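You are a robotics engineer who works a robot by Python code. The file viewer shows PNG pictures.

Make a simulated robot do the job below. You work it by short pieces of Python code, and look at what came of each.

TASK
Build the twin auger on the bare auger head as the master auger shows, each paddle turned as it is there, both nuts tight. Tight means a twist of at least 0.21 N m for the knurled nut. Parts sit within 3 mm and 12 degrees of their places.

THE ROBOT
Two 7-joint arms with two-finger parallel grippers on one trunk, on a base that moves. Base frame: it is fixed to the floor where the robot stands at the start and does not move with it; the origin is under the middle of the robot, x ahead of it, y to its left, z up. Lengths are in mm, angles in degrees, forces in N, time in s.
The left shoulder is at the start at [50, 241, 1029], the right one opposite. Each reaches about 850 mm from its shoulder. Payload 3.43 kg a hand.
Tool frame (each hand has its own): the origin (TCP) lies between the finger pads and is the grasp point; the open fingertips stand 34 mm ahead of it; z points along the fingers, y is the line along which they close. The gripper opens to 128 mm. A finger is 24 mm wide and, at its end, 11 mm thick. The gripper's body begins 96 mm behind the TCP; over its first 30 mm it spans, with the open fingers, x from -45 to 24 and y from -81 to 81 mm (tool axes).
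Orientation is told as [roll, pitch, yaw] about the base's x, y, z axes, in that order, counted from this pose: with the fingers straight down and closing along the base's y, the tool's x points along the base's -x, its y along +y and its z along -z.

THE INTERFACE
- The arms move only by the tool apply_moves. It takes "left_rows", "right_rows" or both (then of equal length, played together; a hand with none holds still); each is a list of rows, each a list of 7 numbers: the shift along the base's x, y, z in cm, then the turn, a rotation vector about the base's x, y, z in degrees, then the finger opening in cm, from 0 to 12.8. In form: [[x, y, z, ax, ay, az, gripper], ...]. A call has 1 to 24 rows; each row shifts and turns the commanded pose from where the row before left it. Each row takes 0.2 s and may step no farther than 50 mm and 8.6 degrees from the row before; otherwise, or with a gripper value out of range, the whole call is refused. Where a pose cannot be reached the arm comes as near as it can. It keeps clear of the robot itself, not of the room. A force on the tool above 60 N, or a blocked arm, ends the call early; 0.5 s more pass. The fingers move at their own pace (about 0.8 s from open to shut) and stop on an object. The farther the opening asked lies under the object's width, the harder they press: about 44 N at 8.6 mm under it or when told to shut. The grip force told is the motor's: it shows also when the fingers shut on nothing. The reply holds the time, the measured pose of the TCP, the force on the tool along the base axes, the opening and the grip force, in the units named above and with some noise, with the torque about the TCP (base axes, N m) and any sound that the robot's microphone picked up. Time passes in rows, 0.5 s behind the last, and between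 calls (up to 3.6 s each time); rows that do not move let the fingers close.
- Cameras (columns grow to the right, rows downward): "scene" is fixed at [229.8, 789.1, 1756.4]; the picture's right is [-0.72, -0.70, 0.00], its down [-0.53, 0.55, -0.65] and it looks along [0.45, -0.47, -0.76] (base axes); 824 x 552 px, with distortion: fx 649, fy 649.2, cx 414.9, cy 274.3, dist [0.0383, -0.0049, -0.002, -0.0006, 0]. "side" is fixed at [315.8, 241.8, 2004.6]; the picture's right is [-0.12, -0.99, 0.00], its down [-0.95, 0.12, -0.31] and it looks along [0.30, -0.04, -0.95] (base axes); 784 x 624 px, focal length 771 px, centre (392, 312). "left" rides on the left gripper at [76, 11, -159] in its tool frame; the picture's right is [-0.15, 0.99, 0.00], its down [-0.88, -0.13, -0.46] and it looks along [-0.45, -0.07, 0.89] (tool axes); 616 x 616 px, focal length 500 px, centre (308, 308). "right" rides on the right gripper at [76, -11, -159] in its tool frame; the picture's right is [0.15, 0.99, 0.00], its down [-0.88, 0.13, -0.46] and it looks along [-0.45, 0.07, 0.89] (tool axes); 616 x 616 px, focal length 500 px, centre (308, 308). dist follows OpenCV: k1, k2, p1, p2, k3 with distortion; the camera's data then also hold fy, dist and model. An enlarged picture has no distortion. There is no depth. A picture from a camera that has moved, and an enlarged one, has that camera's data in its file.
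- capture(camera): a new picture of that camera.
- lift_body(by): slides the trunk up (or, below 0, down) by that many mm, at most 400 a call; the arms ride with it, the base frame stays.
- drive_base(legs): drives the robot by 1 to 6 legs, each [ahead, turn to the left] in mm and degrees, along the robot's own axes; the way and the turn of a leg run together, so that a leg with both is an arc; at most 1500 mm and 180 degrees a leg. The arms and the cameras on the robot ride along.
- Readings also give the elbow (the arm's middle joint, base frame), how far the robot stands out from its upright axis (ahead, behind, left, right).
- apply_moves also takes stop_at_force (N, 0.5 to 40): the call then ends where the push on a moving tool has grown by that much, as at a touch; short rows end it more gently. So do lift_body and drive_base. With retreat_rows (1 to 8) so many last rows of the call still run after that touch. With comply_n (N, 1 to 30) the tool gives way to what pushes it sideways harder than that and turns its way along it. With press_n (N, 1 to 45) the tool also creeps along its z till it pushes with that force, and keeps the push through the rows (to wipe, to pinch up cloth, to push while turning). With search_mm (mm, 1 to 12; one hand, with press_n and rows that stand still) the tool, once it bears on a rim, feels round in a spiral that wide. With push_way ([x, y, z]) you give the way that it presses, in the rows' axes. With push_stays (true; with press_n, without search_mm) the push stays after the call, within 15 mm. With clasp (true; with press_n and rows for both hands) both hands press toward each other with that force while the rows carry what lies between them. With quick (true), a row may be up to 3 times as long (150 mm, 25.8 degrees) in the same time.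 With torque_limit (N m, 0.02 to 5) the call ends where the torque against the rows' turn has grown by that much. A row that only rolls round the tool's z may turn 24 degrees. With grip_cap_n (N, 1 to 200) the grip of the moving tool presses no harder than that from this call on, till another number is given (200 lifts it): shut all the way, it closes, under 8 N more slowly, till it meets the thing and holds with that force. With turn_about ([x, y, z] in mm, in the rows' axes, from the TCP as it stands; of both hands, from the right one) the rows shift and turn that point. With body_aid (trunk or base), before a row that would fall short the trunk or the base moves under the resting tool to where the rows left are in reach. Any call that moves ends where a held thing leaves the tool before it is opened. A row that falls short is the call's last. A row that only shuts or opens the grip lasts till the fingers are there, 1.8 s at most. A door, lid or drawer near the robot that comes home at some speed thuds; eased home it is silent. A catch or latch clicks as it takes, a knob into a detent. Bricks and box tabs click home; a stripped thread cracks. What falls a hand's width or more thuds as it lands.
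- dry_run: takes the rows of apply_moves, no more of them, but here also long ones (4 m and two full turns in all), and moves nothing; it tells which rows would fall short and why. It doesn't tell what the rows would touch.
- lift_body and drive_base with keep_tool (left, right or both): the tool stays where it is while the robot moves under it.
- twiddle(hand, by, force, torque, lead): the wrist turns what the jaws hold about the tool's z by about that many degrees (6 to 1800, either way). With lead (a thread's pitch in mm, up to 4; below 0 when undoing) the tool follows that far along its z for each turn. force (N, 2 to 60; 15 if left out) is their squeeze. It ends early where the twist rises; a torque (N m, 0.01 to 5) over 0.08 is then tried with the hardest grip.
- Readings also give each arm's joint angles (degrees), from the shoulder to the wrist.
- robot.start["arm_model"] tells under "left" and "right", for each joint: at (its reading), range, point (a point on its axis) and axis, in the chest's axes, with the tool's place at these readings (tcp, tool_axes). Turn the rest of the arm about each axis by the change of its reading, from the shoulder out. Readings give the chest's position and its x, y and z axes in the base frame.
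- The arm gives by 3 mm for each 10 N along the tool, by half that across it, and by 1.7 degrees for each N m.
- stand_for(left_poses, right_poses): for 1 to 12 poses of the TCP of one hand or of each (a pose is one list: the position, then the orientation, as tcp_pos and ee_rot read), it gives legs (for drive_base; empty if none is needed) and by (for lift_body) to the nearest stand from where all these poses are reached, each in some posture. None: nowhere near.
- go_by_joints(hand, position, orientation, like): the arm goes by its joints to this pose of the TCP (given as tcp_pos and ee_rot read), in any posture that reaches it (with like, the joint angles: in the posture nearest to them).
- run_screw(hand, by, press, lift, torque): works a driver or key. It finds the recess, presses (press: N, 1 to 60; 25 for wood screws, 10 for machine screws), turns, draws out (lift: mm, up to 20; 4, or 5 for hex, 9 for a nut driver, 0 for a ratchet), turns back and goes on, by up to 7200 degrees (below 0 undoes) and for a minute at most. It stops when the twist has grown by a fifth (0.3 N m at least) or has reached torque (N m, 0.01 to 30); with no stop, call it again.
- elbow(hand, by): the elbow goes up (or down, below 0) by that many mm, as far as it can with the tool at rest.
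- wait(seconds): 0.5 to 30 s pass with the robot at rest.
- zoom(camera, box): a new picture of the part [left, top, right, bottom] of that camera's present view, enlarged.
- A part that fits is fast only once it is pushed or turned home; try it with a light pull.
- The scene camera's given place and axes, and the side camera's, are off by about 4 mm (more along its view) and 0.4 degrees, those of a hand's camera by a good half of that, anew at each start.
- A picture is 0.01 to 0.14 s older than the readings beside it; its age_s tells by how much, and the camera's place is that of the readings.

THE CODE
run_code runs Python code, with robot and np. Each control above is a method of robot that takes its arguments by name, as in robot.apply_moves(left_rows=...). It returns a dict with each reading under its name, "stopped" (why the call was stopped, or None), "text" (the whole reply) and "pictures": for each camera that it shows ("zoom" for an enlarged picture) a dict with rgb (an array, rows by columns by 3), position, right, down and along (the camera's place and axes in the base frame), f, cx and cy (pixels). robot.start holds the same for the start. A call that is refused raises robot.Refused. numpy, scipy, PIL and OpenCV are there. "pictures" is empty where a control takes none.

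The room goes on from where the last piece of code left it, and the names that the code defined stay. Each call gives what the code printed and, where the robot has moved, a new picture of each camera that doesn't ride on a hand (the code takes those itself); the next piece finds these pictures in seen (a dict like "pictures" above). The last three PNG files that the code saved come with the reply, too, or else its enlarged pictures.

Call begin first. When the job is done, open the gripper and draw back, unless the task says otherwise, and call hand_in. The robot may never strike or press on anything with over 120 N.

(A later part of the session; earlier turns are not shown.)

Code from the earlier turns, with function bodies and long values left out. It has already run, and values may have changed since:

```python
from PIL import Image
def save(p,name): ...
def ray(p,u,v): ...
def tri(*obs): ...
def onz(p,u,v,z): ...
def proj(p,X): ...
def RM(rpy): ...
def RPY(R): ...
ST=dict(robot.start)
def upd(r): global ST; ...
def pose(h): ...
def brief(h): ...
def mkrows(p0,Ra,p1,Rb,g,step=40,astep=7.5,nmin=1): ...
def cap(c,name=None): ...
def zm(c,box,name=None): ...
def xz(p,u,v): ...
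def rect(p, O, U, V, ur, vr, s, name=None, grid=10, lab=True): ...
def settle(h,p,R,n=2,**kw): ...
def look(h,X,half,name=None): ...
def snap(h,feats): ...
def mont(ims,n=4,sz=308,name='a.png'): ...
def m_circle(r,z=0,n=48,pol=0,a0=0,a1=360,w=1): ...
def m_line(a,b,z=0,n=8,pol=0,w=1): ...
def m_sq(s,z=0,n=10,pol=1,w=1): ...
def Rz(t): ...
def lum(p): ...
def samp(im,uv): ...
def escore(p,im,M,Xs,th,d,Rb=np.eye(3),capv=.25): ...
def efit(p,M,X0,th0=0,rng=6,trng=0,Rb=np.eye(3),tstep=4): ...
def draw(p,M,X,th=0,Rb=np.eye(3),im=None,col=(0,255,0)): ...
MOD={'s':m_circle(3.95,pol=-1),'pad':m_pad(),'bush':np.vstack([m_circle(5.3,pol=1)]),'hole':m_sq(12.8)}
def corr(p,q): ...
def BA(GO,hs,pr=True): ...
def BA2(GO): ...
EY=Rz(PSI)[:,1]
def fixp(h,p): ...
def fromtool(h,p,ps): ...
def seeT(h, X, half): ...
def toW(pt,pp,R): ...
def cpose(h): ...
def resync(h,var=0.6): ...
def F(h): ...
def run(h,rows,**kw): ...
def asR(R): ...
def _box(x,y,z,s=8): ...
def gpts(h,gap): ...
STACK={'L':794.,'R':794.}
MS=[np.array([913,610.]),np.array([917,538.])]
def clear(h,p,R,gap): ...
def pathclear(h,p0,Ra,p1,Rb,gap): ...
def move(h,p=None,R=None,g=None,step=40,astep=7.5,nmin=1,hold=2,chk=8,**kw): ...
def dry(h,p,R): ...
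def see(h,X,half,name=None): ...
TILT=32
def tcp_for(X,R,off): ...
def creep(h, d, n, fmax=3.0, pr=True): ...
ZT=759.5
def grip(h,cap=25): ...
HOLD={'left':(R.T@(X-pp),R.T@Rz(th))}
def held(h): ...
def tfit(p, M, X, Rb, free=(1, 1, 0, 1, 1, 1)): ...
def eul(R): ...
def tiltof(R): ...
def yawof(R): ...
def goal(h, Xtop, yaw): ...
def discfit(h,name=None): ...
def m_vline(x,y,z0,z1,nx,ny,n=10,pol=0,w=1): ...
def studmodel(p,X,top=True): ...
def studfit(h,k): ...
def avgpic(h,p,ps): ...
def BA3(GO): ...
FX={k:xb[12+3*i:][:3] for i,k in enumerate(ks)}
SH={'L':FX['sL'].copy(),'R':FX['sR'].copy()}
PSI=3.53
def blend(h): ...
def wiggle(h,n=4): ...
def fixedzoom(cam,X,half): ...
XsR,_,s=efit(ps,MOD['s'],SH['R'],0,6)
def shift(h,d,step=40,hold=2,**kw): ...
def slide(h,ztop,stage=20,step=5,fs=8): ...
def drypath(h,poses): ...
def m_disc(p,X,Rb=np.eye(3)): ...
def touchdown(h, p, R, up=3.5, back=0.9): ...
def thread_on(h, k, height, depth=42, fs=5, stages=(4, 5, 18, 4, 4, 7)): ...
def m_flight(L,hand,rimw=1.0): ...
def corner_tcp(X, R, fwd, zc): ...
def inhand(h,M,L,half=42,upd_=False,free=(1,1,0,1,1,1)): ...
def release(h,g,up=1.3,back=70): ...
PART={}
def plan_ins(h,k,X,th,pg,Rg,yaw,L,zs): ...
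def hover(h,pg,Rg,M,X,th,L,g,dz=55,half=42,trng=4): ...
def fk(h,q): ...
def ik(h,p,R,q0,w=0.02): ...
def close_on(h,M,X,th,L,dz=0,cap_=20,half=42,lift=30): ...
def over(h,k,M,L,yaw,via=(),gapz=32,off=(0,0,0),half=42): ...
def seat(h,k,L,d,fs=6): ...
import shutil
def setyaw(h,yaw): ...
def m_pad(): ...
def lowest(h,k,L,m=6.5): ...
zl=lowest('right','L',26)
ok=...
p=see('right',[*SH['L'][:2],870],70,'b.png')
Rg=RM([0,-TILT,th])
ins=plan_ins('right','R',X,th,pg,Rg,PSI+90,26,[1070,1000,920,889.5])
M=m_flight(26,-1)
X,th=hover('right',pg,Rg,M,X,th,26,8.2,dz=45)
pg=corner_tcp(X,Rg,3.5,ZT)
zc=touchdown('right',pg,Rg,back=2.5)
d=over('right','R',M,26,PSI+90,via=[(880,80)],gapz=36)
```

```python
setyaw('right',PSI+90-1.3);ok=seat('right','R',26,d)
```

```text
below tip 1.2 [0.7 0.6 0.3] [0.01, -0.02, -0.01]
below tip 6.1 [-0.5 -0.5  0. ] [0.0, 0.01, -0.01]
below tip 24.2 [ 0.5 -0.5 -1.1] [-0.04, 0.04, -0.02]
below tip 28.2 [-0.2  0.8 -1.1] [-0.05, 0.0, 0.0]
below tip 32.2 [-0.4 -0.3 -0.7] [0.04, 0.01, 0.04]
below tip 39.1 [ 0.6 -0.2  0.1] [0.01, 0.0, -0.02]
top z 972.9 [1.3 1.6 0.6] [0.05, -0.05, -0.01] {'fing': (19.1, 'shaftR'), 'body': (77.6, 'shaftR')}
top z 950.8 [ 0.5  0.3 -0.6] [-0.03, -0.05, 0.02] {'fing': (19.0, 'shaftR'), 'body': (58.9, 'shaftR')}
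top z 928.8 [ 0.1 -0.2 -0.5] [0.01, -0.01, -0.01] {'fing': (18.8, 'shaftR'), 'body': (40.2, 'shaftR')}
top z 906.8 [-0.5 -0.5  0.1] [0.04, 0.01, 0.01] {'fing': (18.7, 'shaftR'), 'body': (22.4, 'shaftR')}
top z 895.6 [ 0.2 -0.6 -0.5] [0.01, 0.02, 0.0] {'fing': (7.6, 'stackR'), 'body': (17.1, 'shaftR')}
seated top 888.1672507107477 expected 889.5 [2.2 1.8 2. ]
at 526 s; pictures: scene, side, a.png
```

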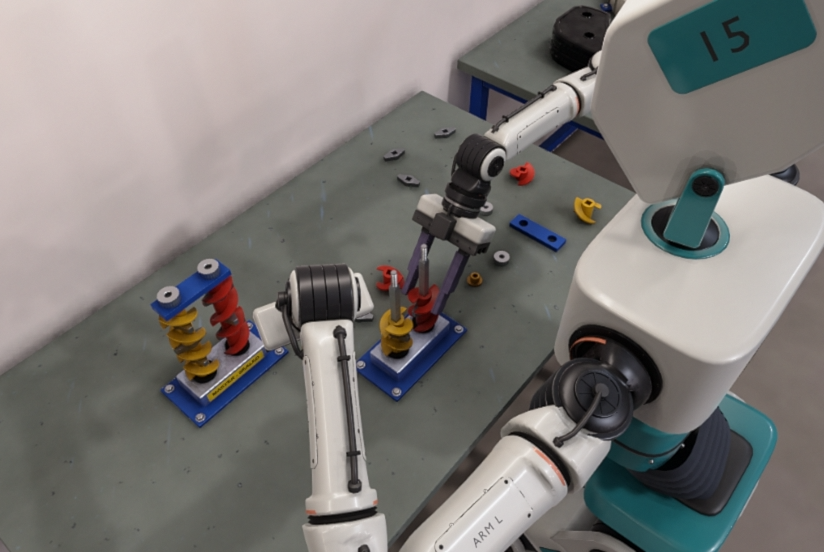

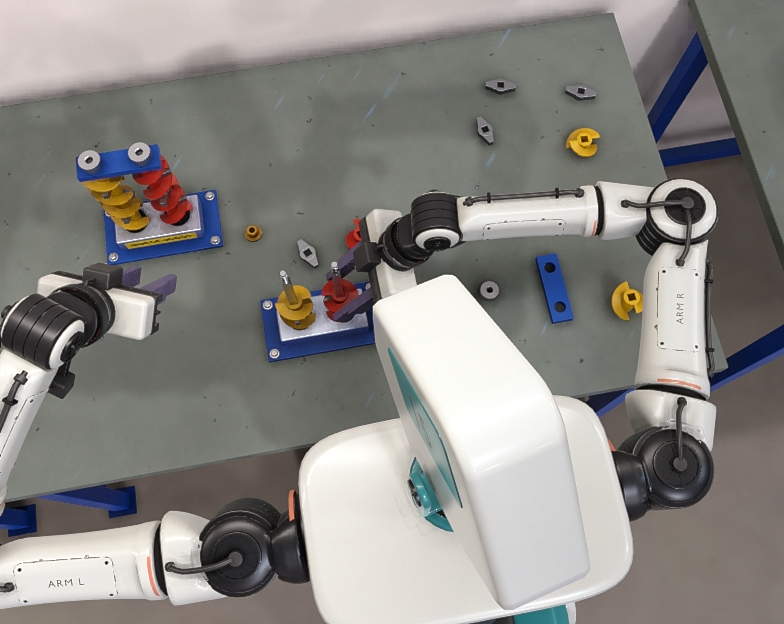

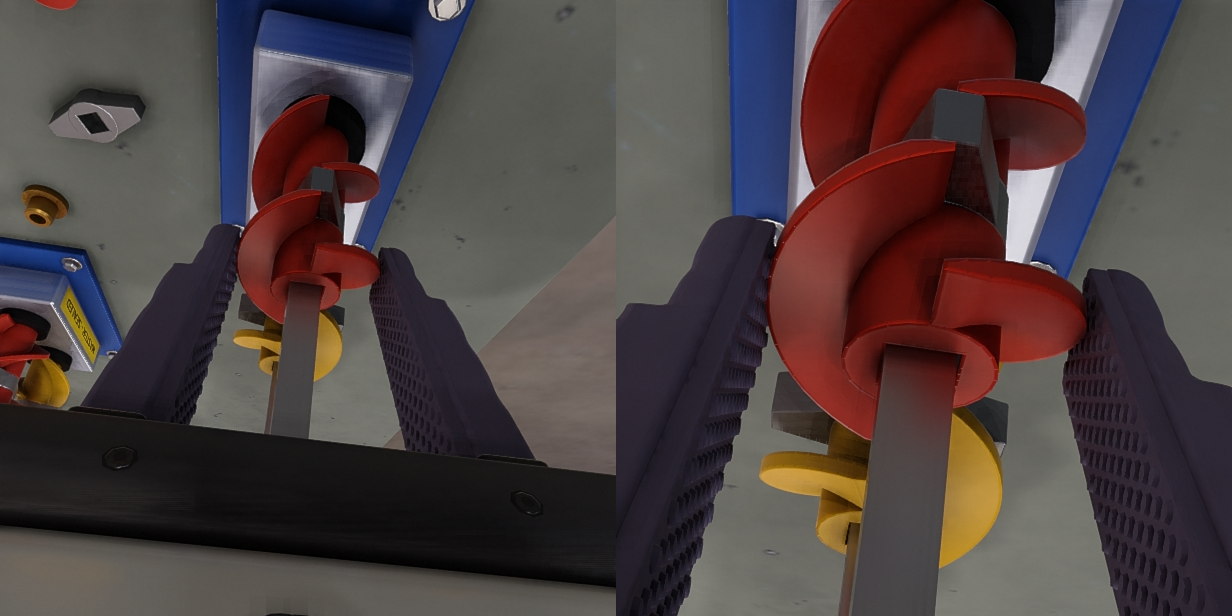

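```python
release('right',6.8,back=60);STACK['R']=889.5
X,th=PART['pad5'];Rg=RM([0,-45,th-90]);pg=corner_tcp(X,Rg,0.5,ZT)
ins=plan_ins('right','R',X,th,pg,Rg,PSI+180,12,[1052,1000,920,901.5]);print(RPY(ins[0][1]),[clear('right',p,R,68) for p,R in ins],clear('right',pg,Rg,80))
r=move('right',[800,100,980],[0,-40,50],g=7.8)
print(drypath('right',[(pg+[-20,0,130],Rg),(pg,Rg),(pg+[-200,50,280],Rg)]+ins))
M=MOD['pad'];r=move('right',pg+[-20,0,130],Rg);X,th=hover('right',pg,Rg,M,X,th,12,7.8,dz=35,half=38)
```

```text
right t 527.8 p [708.1, 260.5, 899.3] r [-0.3, -32.4, 94.2] F [-0.3, 0.1, 0.3] T [-0.01, 0.0, -0.03] gap 67.8 gf 0.0 stop None
right t 531.1 p [710.3, 229.3, 957.8] r [-0.3, -32.4, 94.3] F [0.2, -0.5, 0.0] T [0.02, -0.01, 0.0] gap 67.8 gf 0.0 stop None
[ -0.   -45.    93.53] [{'fing': (41.0, 'shaftR'), 'body': (148.0, 'shaftR')}, {'fing': (26.0, 'shaftR'), 'body': (110.4, 'shaftR')}, {'fing': (19.4, 'stackR'), 'body': (54.5, 'shaftR')}, {'fing': (6.0, 'stackR'), 'body': (46.1, 'shaftR')}] {'fing': (0.0, 'table'), 'body': (53.7, 'table')}
every row is in reach
right t 537.1 p [1105.4, -56.9, 823.8] r [0.0, -45.2, -12.9] F [-0.5, 0.4, -0.2] T [-0.04, -0.03, 0.0] gap 78.0 gf 0.0 stop None
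[674.9, -137.6, 1060.4] [81.4, 18.0, -98.9, 42.8, 52.7, -46.6, 61.8]
seen [1121.22  -61.05  771.5 ] 76.9 0.81 d [ 0.35 -0.23  0.  ]
at 537 s; pictures: scene, side, a.png
```

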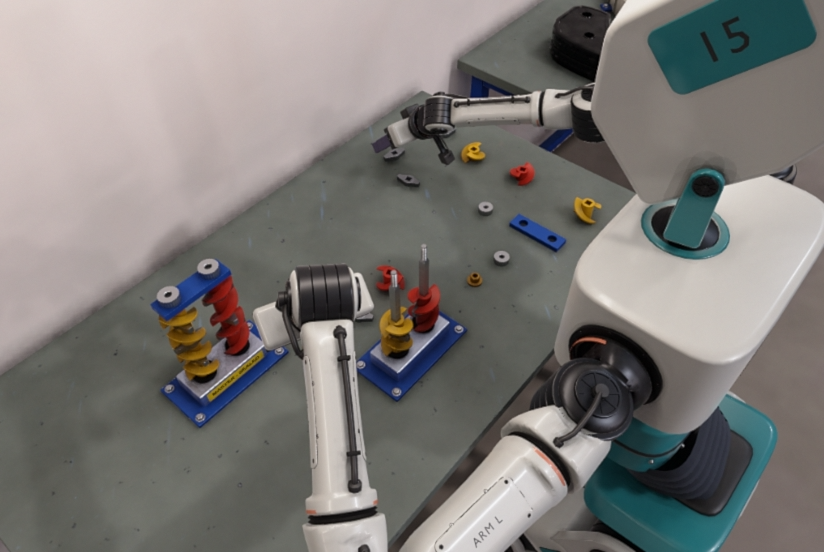

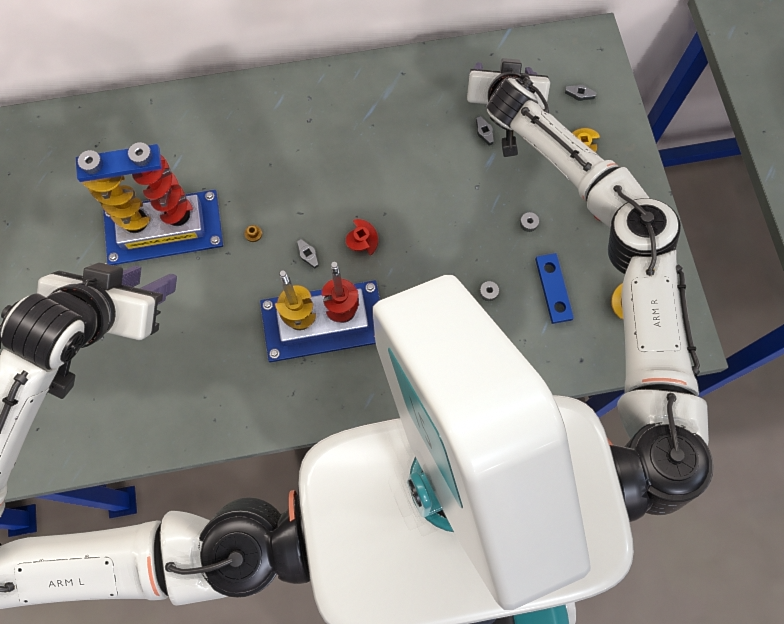

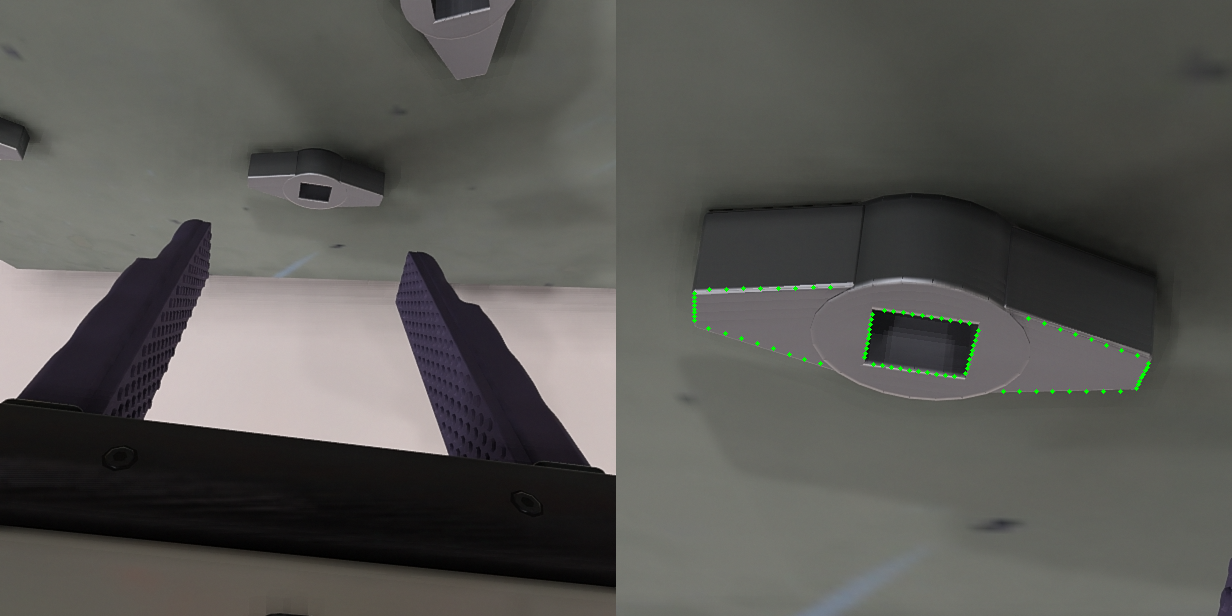

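```python
pg=corner_tcp(X,Rg,0.5,ZT);zc=touchdown('right',pg,Rg,back=1.2);close_on('right',M,X,th,12,zc-pg[2]+0.2,cap_=22,half=38)
shutil.copy('a.png','b.png')
d=over('right','R',M,12,PSI+180,via=[(900,20)],gapz=22,half=38)
SOFF=XsR-SH['R']
def sidecheck(h,k,M):
    X0,Rb=held(h);q=fixedzoom('side',X0,40);Xq,t,s=efit(q,M,X0+SOFF,yawof(Rb),4,4,tstep=2);e=Xq-SOFF-SH[k];print('side diff',e,'yaw',round(t,2),round(s,2));Image.fromarray(draw(q,M,Xq,t)).save('c.png');return e
e=sidecheck('right','R',M)
```

```text
touch at 792.4 expected 792.0 [-0.2 -0.2  4.5]
before [1122.44  -61.75  772.12] 77.36 0.76
right t 545.9 p [1105.4, -57.0, 792.5] r [0.1, -45.0, -13.1] F [0.5, 1.2, -0.2] T [0.04, 0.02, 0.0] gap 55.1 gf 20.9 stop None
after  [1122.24  -60.85  772.12] 77.39 0.81
hold [ 2.88  0.43 26.91]
in hand: d [-0.01  0.    0.  ] dth 0.03 0.81 | free d [-0.51  0.14 -0.  ] tilt [ 2.55 -0.2 ] yaw 77.96 0.58
right t 547.0 p [1106.0, -57.7, 822.9] r [0.0, -44.9, -13.2] F [0.2, 0.0, -0.8] T [-0.01, -0.01, 0.06] gap 55.1 gf 21.3 stop None
goal [ 710.17  256.35 1063.32] [  0.09 -45.    93.04]
right t 554.0 p [712.2, 257.8, 1062.4] r [0.4, -44.9, 93.3] F [0.4, -0.4, -0.5] T [-0.03, 0.0, 0.01] gap 55.1 gf 21.2 stop None
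[95.0, 27.7, -74.0, 104.8, 108.2, -62.5, -12.0] [661.7, -191.2, 1143.1]
in hand: d [ 0.05 -0.36  0.  ] dth 1.23 0.92 | free d [ 0.01 -0.36 -0.  ] tilt [-0.37  0.23] yaw -175.92 0.64
stud R [-0.66  0.24  0.  ] 0.87
diff [ 1.93  0.45 34.2 ] part yaw -174.98990023168497 tilt [0.08 0.21]
side diff [ 1.73  0.08 34.2 ] yaw -175.73 0.78
at 557 s; pictures: scene, side, b.png, a.png, c.png
```

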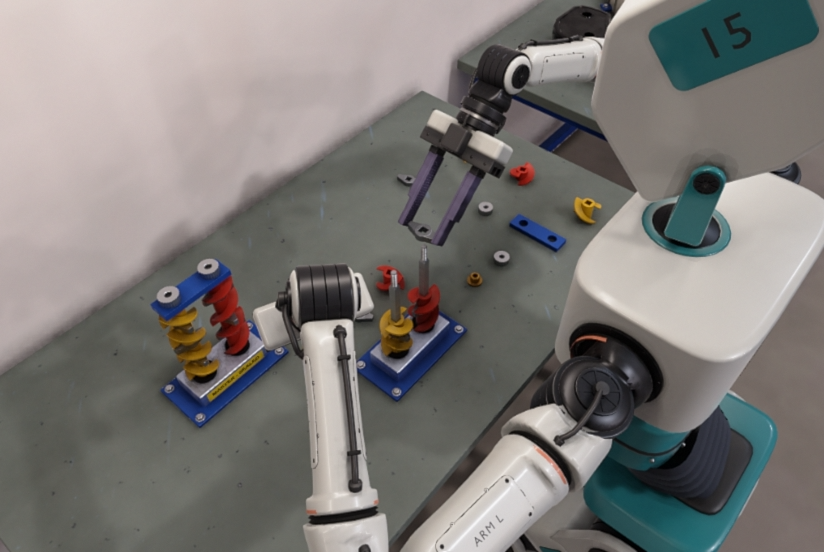

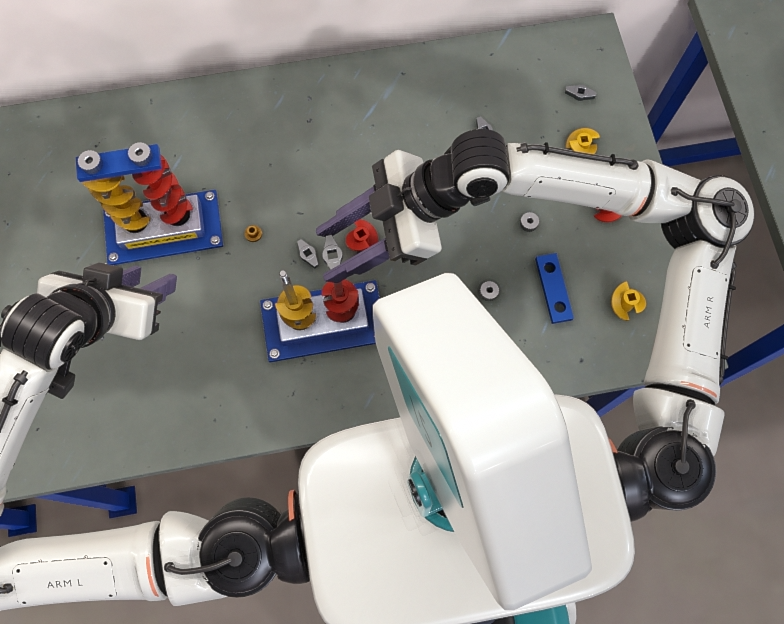

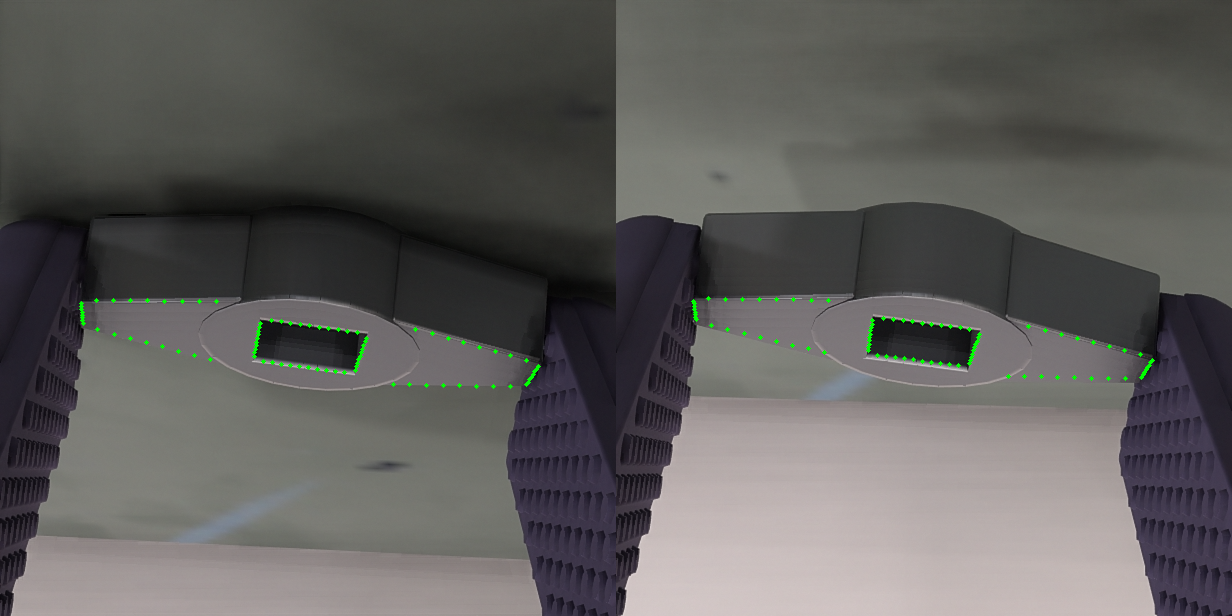

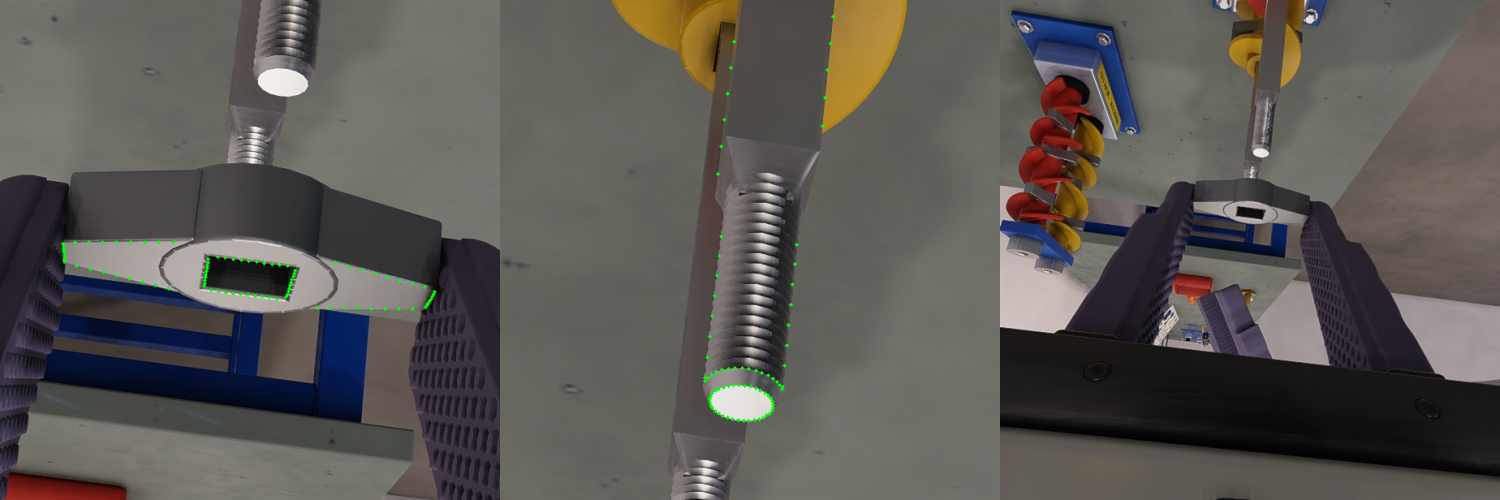

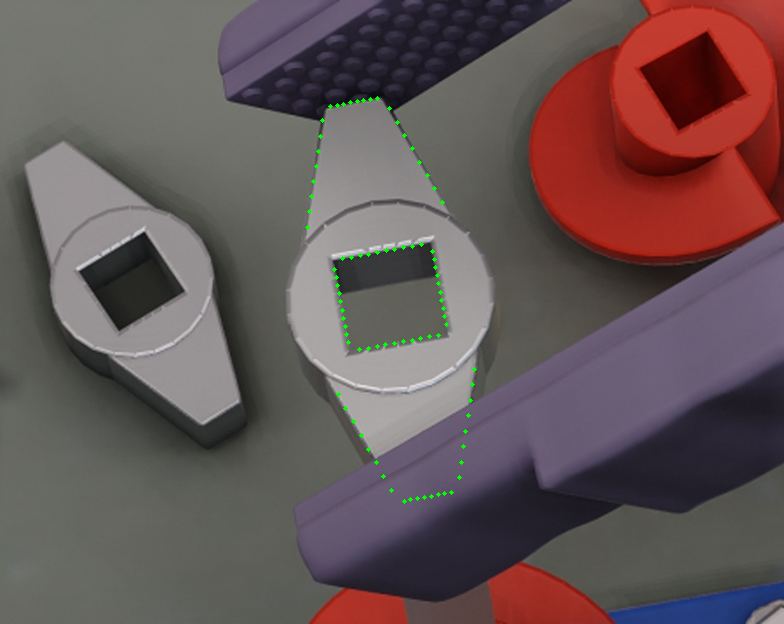

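```python
setyaw('right',PSI+180+0.7);ok=seat('right','R',12,(d+e)/2)
```

```text
below tip 1.0 [ 0.3 -1.   0. ] [0.01, -0.02, 0.01]
below tip 5.8 [ 0.6  0.  -0.1] [-0.03, 0.0, 0.02]
below tip 23.8 [ 0.2  0.2 -0.2] [-0.03, 0.0, 0.03]
below tip 28.0 [ 0.2  0.1 -1.1] [-0.02, 0.01, 0.01]
below tip 32.1 [-0.4 -0.3 -0.8] [0.01, 0.0, 0.0]
below tip 39.2 [ 0.4  0.  -2.4] [-0.01, 0.01, 0.01]
top z 959.1 [ 0.5 -0.2 -0.2] [-0.01, -0.02, 0.01] {'fing': (18.8, 'shaftR'), 'body': (82.1, 'shaftR')}
top z 937.1 [-0.3 -0.6 -1.7] [-0.02, -0.01, -0.01] {'fing': (19.0, 'shaftR'), 'body': (66.6, 'shaftR')}
top z 914.9 [ 0.5 -0.7 -1.1] [0.01, 0.05, 0.02] {'fing': (13.8, 'stackR'), 'body': (52.4, 'shaftR')}
top z 907.4 [ 0.6  0.  -1.3] [-0.01, 0.03, 0.02] {'fing': (6.3, 'stackR'), 'body': (48.7, 'shaftR')}
seated top 900.9330934480382 expected 901.5 [-1.  -0.1  3.7]
at 577 s; pictures: scene, side, a.png
```

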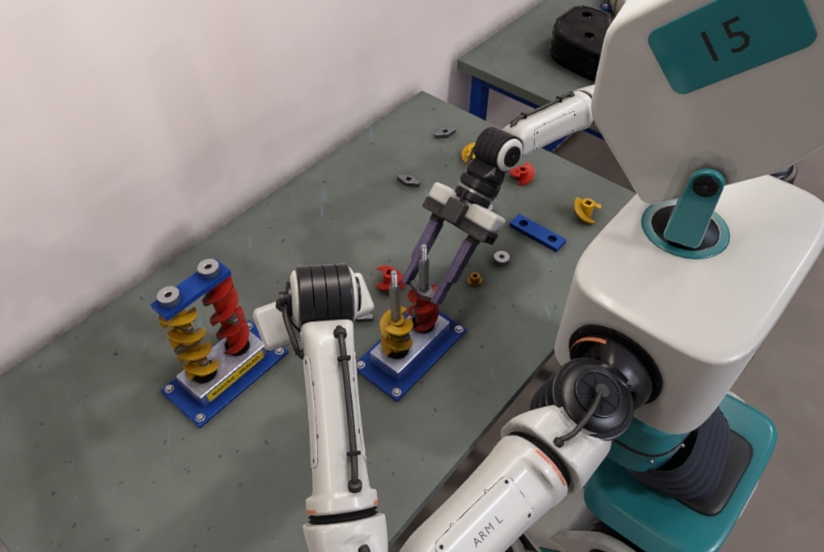

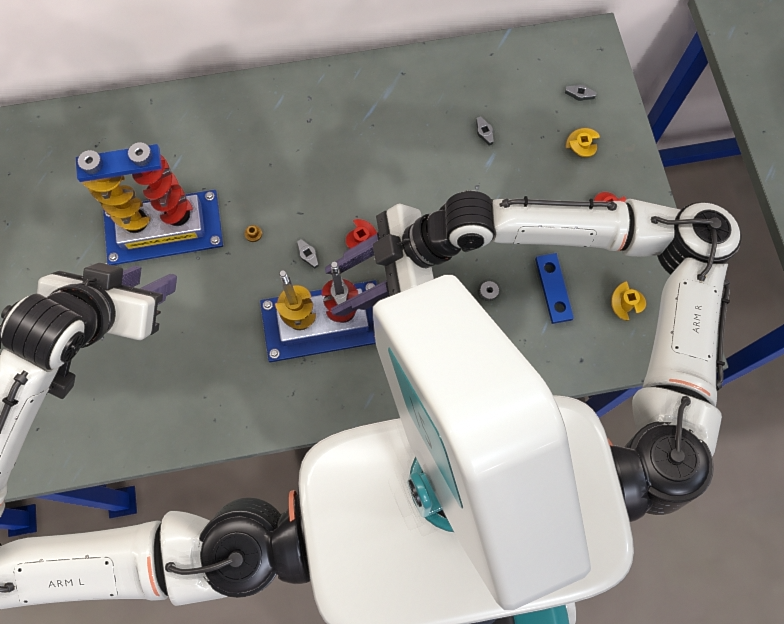

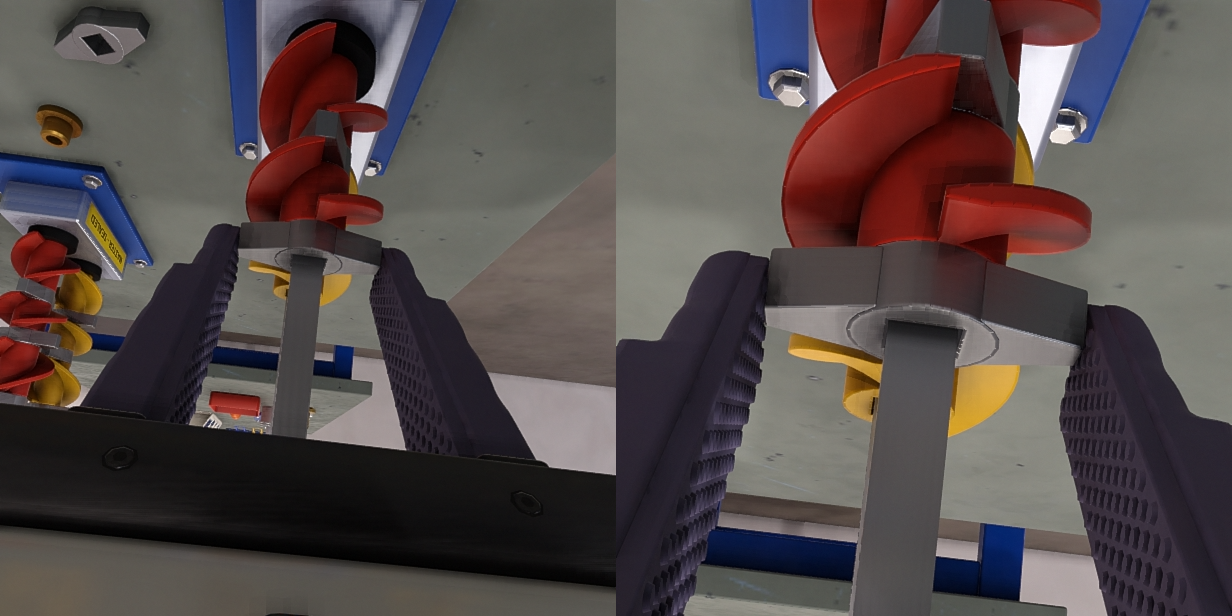

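```python
release('right',6.8,back=60);STACK['R']=901.5
r=move('right',[760,60,1000],[0,-25,60]);r=move('right',[780,-130,1000],[0,-10,10])
def armclear(h,q=None):
    q=ST[h+'_joint angles'] if q is None else q
    _,_,J=fk(h,q);out=[]
    for a,b,rad in((J[1],J[3],58),(J[3],J[5],48)):
        W=a+(b-a)*np.linspace(0,1,30)[:,None]
        for nm,c,r_,zt in[('L',SH['L'],8,1008),('R',SH['R'],8,1008),('sL',SH['L'],28,STACK['L']),('sR',SH['R'],28,STACK['R']),('m',MS[0],34,1017),('m',MS[1],34,1017)]:
            out.append((round(float(np.hypot(np.maximum(np.linalg.norm(W[:,:2]-c[:2],axis=1)-r_,0),np.maximum(W[:,2]-zt,0)).min()-rad),1),nm))
    return min(out)
X,th=np.array([*FX['pad2'][:2],ZT+12]),26.8;Rg=RM([0,0,th-180]);pg=np.array([X[0],X[1],ZT+34])
ins=plan_ins('left','L',X,th,pg,Rg,PSI+90,12,[1052,1000,920,901.5]);print(RPY(ins[0][1]),[clear('left',p,R,38) for p,R in ins],clear('left',pg,Rg,50))
r=move('left',[760,420,1075],[0,0,-90],g=5.0)
print(drypath('left',[(pg+[0,0,280],Rg),(pg,Rg),(pg+[0,0,280],Rg)]+ins))
r=move('left',pg+[0,0,280],Rg)
for dz in(200,130,80):
    r=move('left',pg+[0,0,dz],Rg,step=25);q,e_=ik('left',pg,Rg,np.array(ST['left_joint angles']));print(dz,armclear('left'),'predicted at grasp',armclear('left',q),ST['left_elbow'])
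M=MOD['pad'];X,th=hover('left',pg,Rg,M,X,th,12,5.0,dz=45,half=36);print(armclear('left'))
```

```text
right t 579.2 p [708.6, 256.6, 920.9] r [0.4, -45.3, 92.2] F [-0.1, 0.2, -0.3] T [0.01, -0.01, -0.03] gap 68.2 gf 0.2 stop None
right t 582.4 p [710.0, 213.2, 971.9] r [0.4, -45.3, 92.2] F [0.3, -0.2, 0.3] T [-0.01, 0.0, 0.01] gap 68.2 gf 0.2 stop None
[  0.     0.   -86.47] [{'fing': (33.6, 'shaftL'), 'body': (161.7, 'shaftL')}, {'fing': (11.0, 'shaftL'), 'body': (109.7, 'shaftL')}, {'fing': (11.0, 'shaftL'), 'body': (29.7, 'shaftL')}, {'fing': (0.0, 'stackL'), 'body': (11.2, 'shaftL')}] {'fing': (0.0, 'table'), 'body': (29.6, 'stackL')}
every row is in reach
200 (164.8, 'L') predicted at grasp (32.0, 'L') [617.9, 533.9, 1182.1]
130 (113.2, 'L') predicted at grasp (31.4, 'L') [623.9, 539.8, 1149.2]
80 (79.0, 'L') predicted at grasp (31.7, 'L') [627.0, 541.3, 1122.2]
left t 596.0 p [829.2, 324.8, 834.3] r [0.0, 0.2, -153.1] F [-0.4, 0.7, 0.1] T [0.01, -0.04, -0.03] gap 50.3 gf 0.0 stop None
[624.9, 542.7, 1107.3] [89.9, 27.2, -96.8, 81.2, 90.8, -83.1, -102.3]
seen [828.74 323.57 771.5 ] 26.88 0.98 d [-1.08 -0.76  0.  ]
(53.2, 'L')
at 596 s; pictures: scene, side, a.png
```

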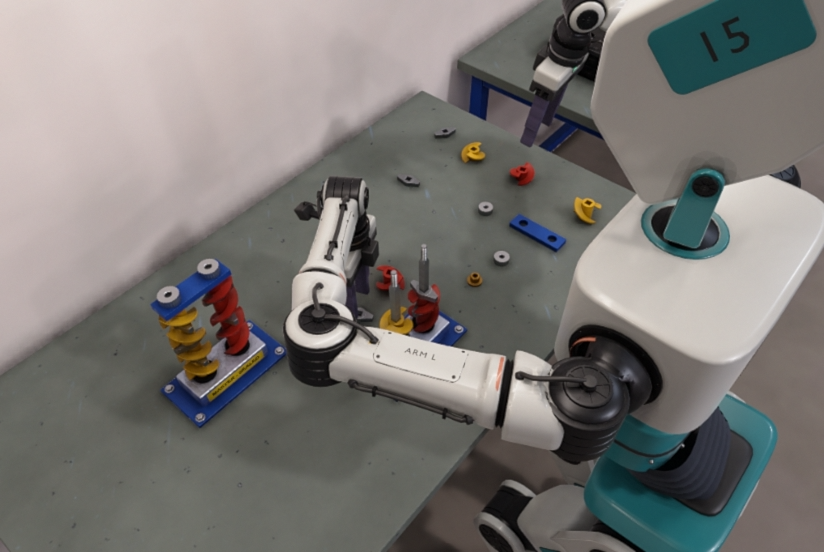

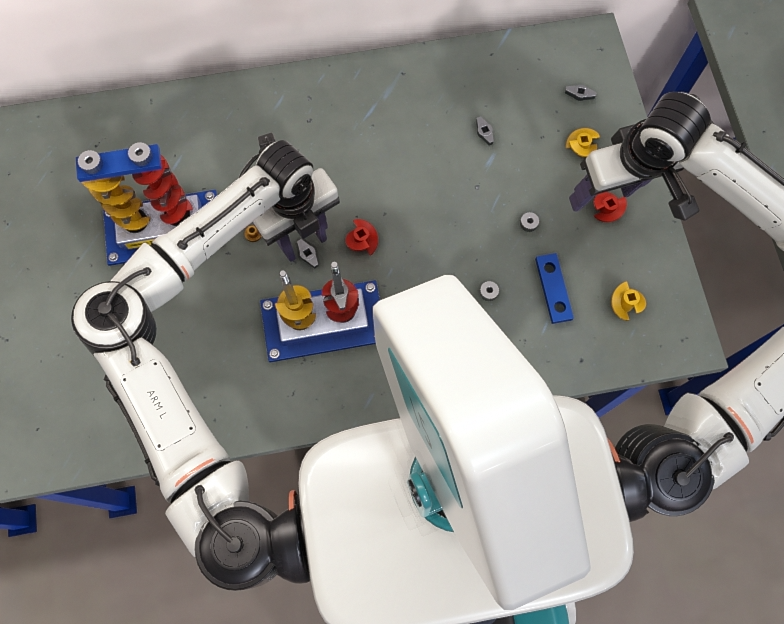

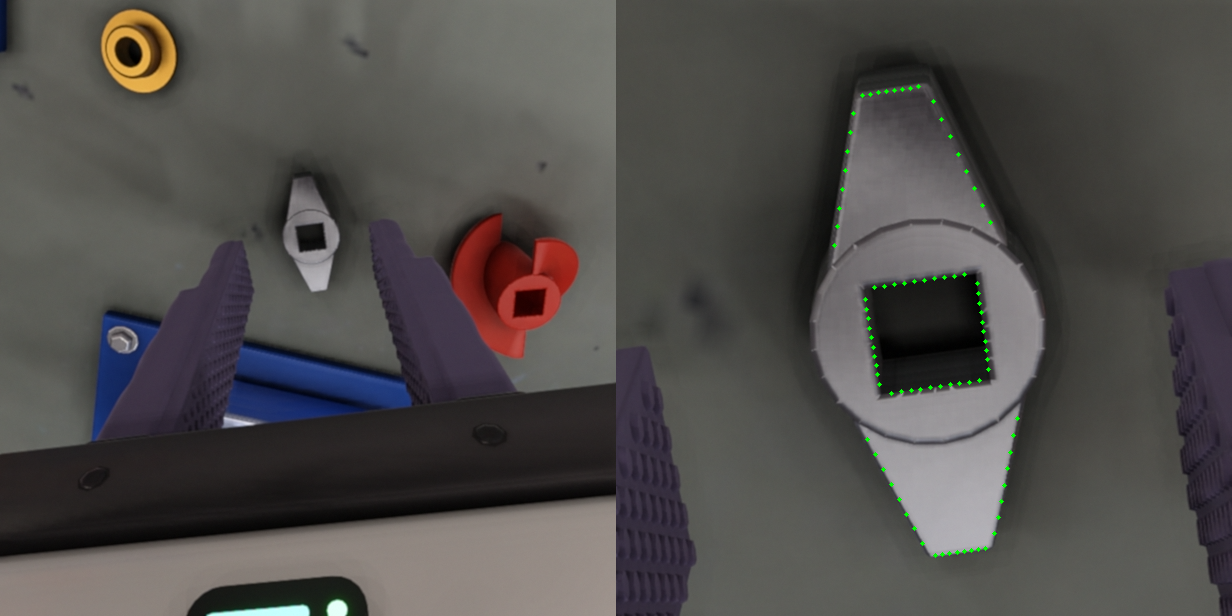

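```python
pg=np.array([X[0],X[1],ZT+34]);zc=touchdown('left',pg,Rg,back=1.3);print(armclear('left'));close_on('left',M,X,th,12,zc-pg[2]+0.2,cap_=25,half=36)
shutil.copy('a.png','b.png')
pp,R=cpose('left');d=over('left','L',M,12,PSI+90,via=[pp[:2]],gapz=16,off=-EY*35,half=36)
```

```text
touch at 794.3 expected 793.5 [-0.2  0.8  7.2]
(30.4, 'L')
before [828.95 324.8  772.52] 27.43 0.97
left t 605.0 p [828.3, 325.0, 794.4] r [-0.3, 0.2, -153.6] F [0.9, -0.4, 0.6] T [-0.02, 0.06, 0.01] gap 25.4 gf 24.6 stop None
after  [829.03 324.67 772.52] 27.23 0.95
hold [ 0.27 -0.1  22.58]
in hand: d [ 0.45 -0.46 -0.  ] dth -2.33 0.5 | free d [ 0.23 -0.52  0.02] tilt [13.96 -3.41] yaw 24.36 0.26
left t 606.1 p [830.4, 324.1, 825.9] r [-0.3, 0.2, -153.6] F [-0.1, -1.2, -1.1] T [0.05, 0.03, 0.02] gap 25.4 gf 25.8 stop None
goal [ 706.71  310.   1058.84] [ -0.24   0.2  -87.2 ]
left t 611.2 p [707.3, 309.1, 1059.9] r [0.0, 0.3, -87.0] F [-0.2, 0.2, -0.8] T [-0.02, 0.0, -0.01] gap 25.4 gf 25.4 stop None
[118.8, 33.7, -91.3, 101.8, 116.6, -99.6, -20.3] [574.5, 571.2, 1239.2]
in hand: d [0.26 0.21 0.  ] dth -1.06 0.65 | free d [0.26 0.22 0.  ] tilt [0.32 0.12] yaw 92.7 0.4
stud L [ 0.54 -1.19  0.  ] 0.62
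diff [  2.44 -34.59  28.24] part yaw 92.6738271112935 tilt [-0.31 -0.2 ]
at 614 s; pictures: scene, side, b.png, a.png
```

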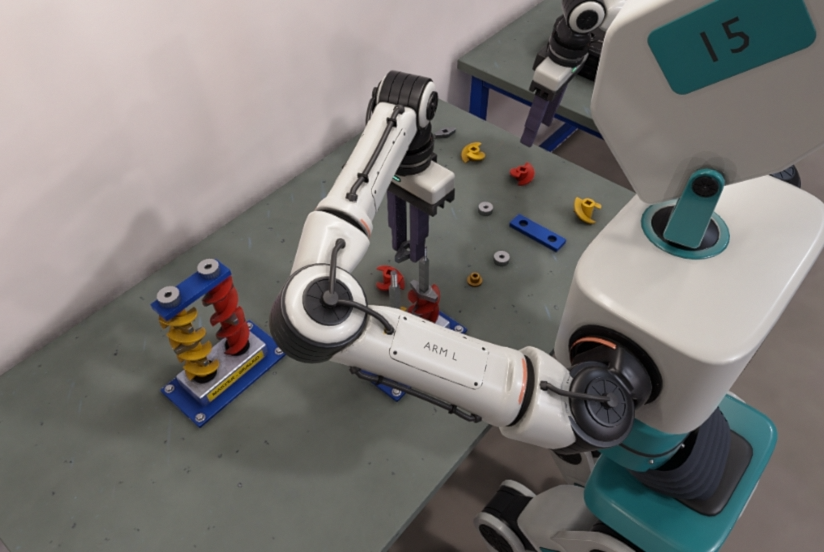

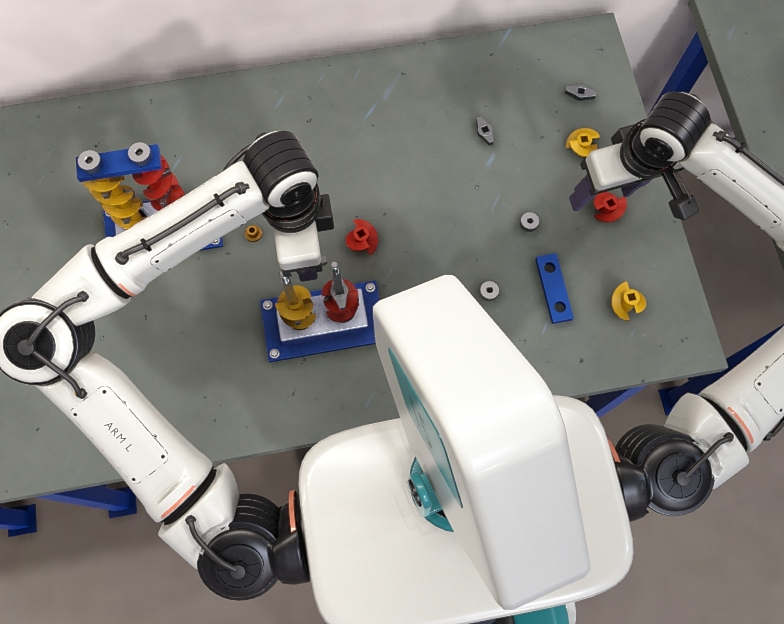

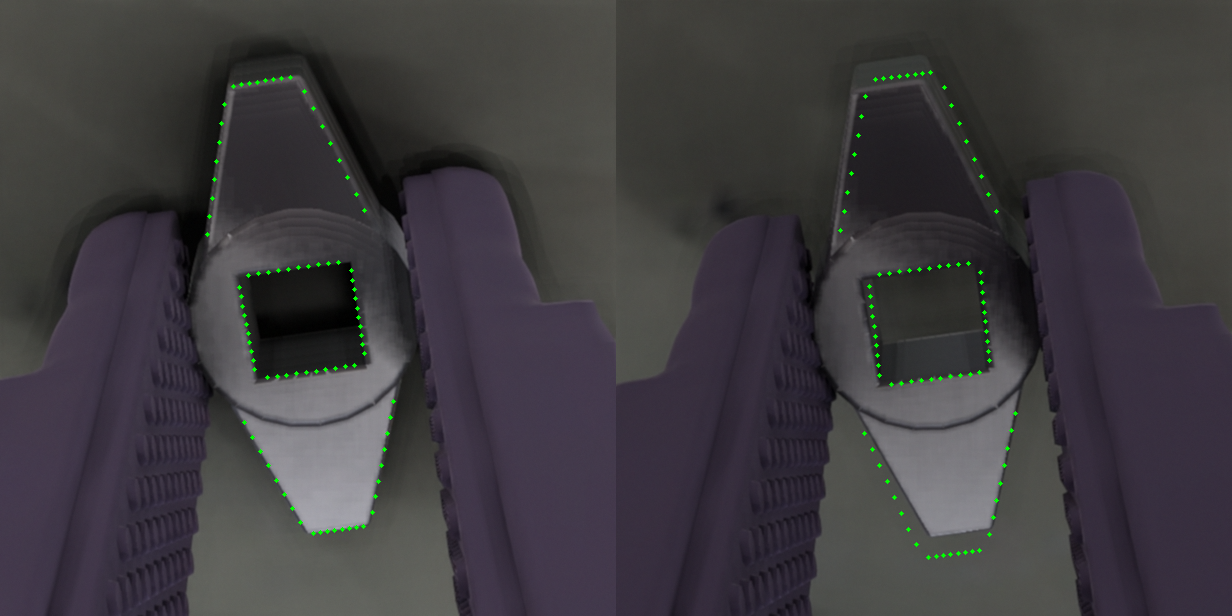

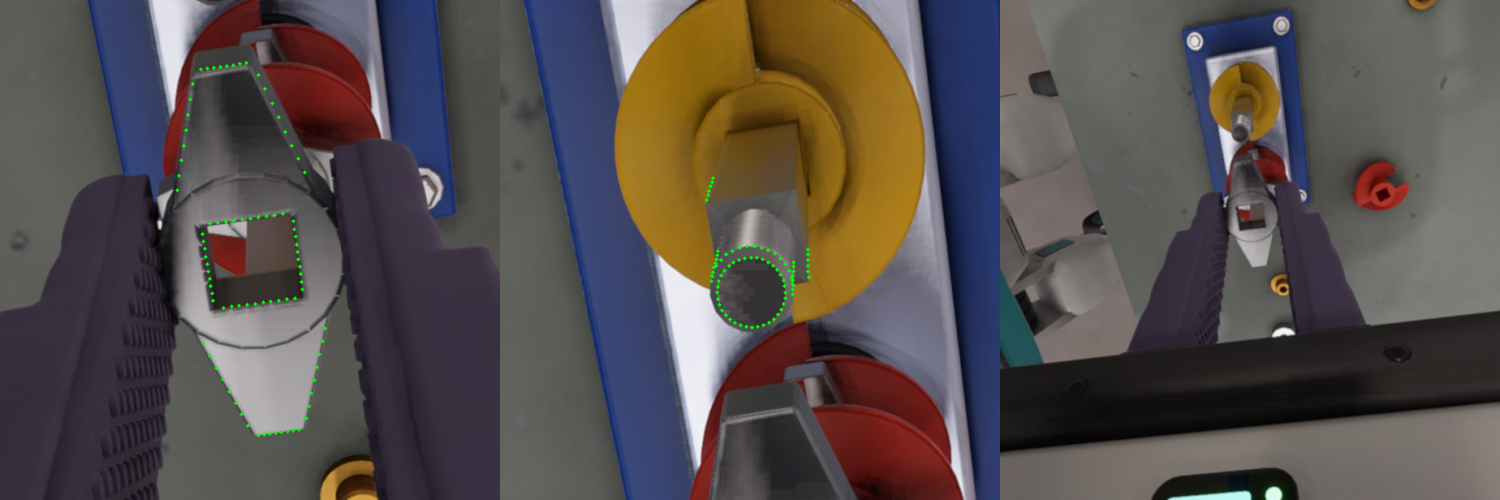

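```python
pp,R=cpose('left');X0,Rb=held('left');HOLD['left']=(np.array([0.27,-0.1,22.58]),R.T@Rb@Rz(1.06));d=d+held('left')[0]-X0;print(d,yawof(held('left')[1]))
ok=seat('left','L',12,d)
```

```text
[  2.18 -34.81  28.24] 93.73381552508773
below tip 1.1 [-0.2  0.8 -0.2] [-0.04, 0.01, -0.01]
below tip 6.2 [ 0.  -0.2 -0.5] [0.01, -0.01, 0.04]
below tip 24.3 [-0.8 -0.3 -1.1] [0.0, 0.01, 0.01]
below tip 28.3 [-0.8  0.7  0.1] [-0.01, -0.01, -0.01]
below tip 32.4 [ 0.4 -0.1 -0.6] [-0.02, -0.01, 0.02]
below tip 39.4 [ 0.9  0.2 -0.1] [-0.03, 0.04, 0.01]
top z 959.1 [-1.9  0.9 -1. ] [0.05, 0.08, 0.03] {'fing': (4.4, 'shaftL'), 'body': (69.2, 'shaftL')}
top z 936.8 [-1.1 -0.1 -0.9] [0.01, -0.03, -0.02] {'fing': (4.4, 'shaftL'), 'body': (47.4, 'shaftL')}
top z 914.8 [-0.6 -0.2 -0.8] [0.01, 0.01, 0.0] {'fing': (4.7, 'shaftL'), 'body': (25.1, 'shaftL')}
top z 907.3 [-0.1  0.2 -0.5] [0.02, 0.01, 0.01] {'fing': (4.4, 'shaftL'), 'body': (17.8, 'shaftL')}
seated top 902.2103173008431 expected 901.5 [0.9 0.1 2.9]
at 633 s; pictures: scene, side, a.png
```

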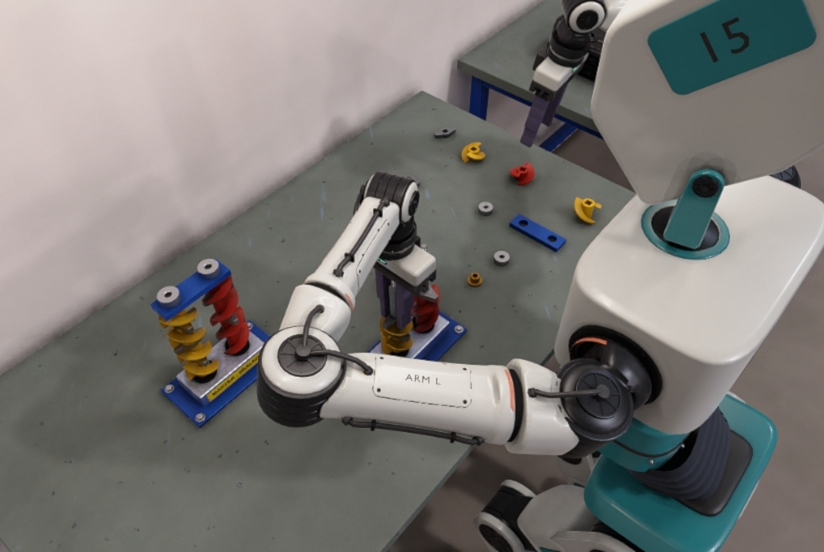

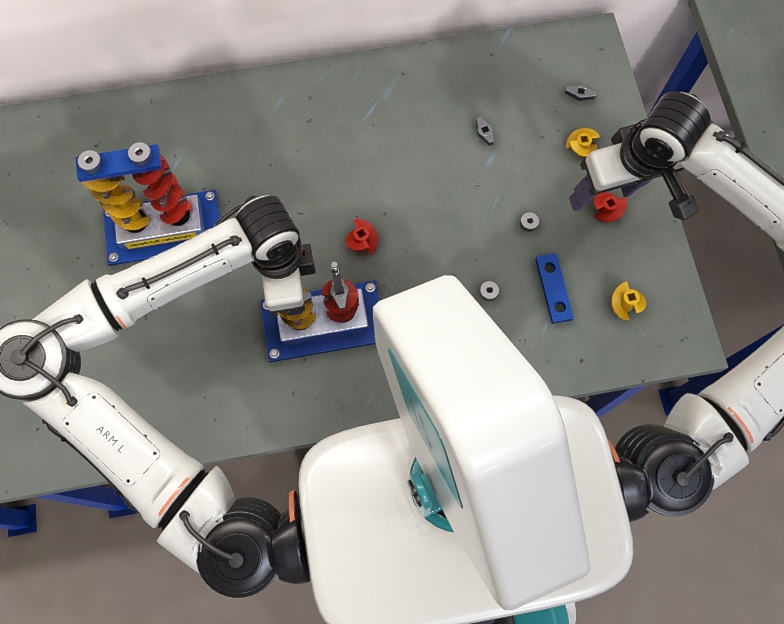

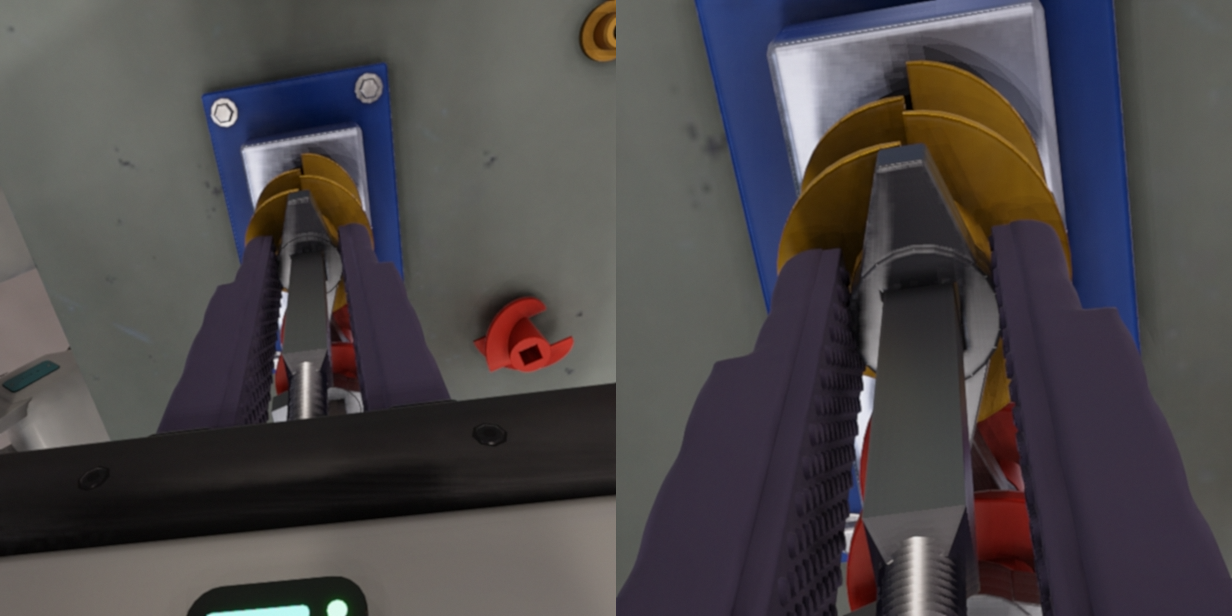

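```python
r=shift('left',[0,0,1.3]);r=move('left',g=4.0,hold=3,chk=None);brief('left');STACK['L']=901.5
r=shift('left',[0,0,30],step=12,stop_at_force=6);r=shift('left',[0,0,115],step=25,chk=5);r=move('left',[700,540,1075],[0,-25,-40])
X,th=PART['y4'];Rg=RM([0,-13,th]);pg=np.array([X[0],X[1],ZT+21])-Rg@[0,0,21]
ins=plan_ins('right','L',X,th,pg,Rg,PSI+90,42,[1095,1000,943.5]);print(RPY(ins[0][1]),[clear('right',p,R,68) for p,R in ins],clear('right',pg,Rg,82))
print(drypath('right',[(pg+[0,0,130],Rg),(pg,Rg),(pg+[70,150,280],Rg)]+ins))
M=m_flight(42,1);r=move('right',pg+[0,0,130],Rg,g=8.2);X,th=hover('right',pg,Rg,M,X,th,42,8.2,dz=55)
```

```text
left t 635.1 p [704.3, 344.1, 924.9] r [0.0, 0.3, -87.0] F [-0.4, 1.0, -0.1] T [-0.01, -0.04, 0.01] gap 40.4 gf 0.0 stop None
[ -0.   -13.    93.53] [{'fing': (57.2, 'shaftL'), 'body': (174.9, 'shaftR')}, {'fing': (26.0, 'shaftL'), 'body': (80.7, 'shaftR')}, {'fing': (9.1, 'stackL'), 'body': (27.0, 'shaftR')}] {'fing': (5.6, 'table'), 'body': (129.6, 'table')}
every row is in reach
right t 644.0 p [670.8, -201.1, 853.8] r [0.1, -12.8, 4.3] F [-0.1, 1.0, -1.1] T [0.0, 0.01, 0.0] gap 82.0 gf 0.1 stop None
[381.0, -387.0, 1107.2] [91.2, 95.6, -97.0, 133.9, 78.1, -75.7, 38.5]
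seen [ 674.48 -202.88  801.5 ] 4.06 0.82 d [ 0.24 -1.41  0.  ]
at 644 s; pictures: scene, side, a.png
```

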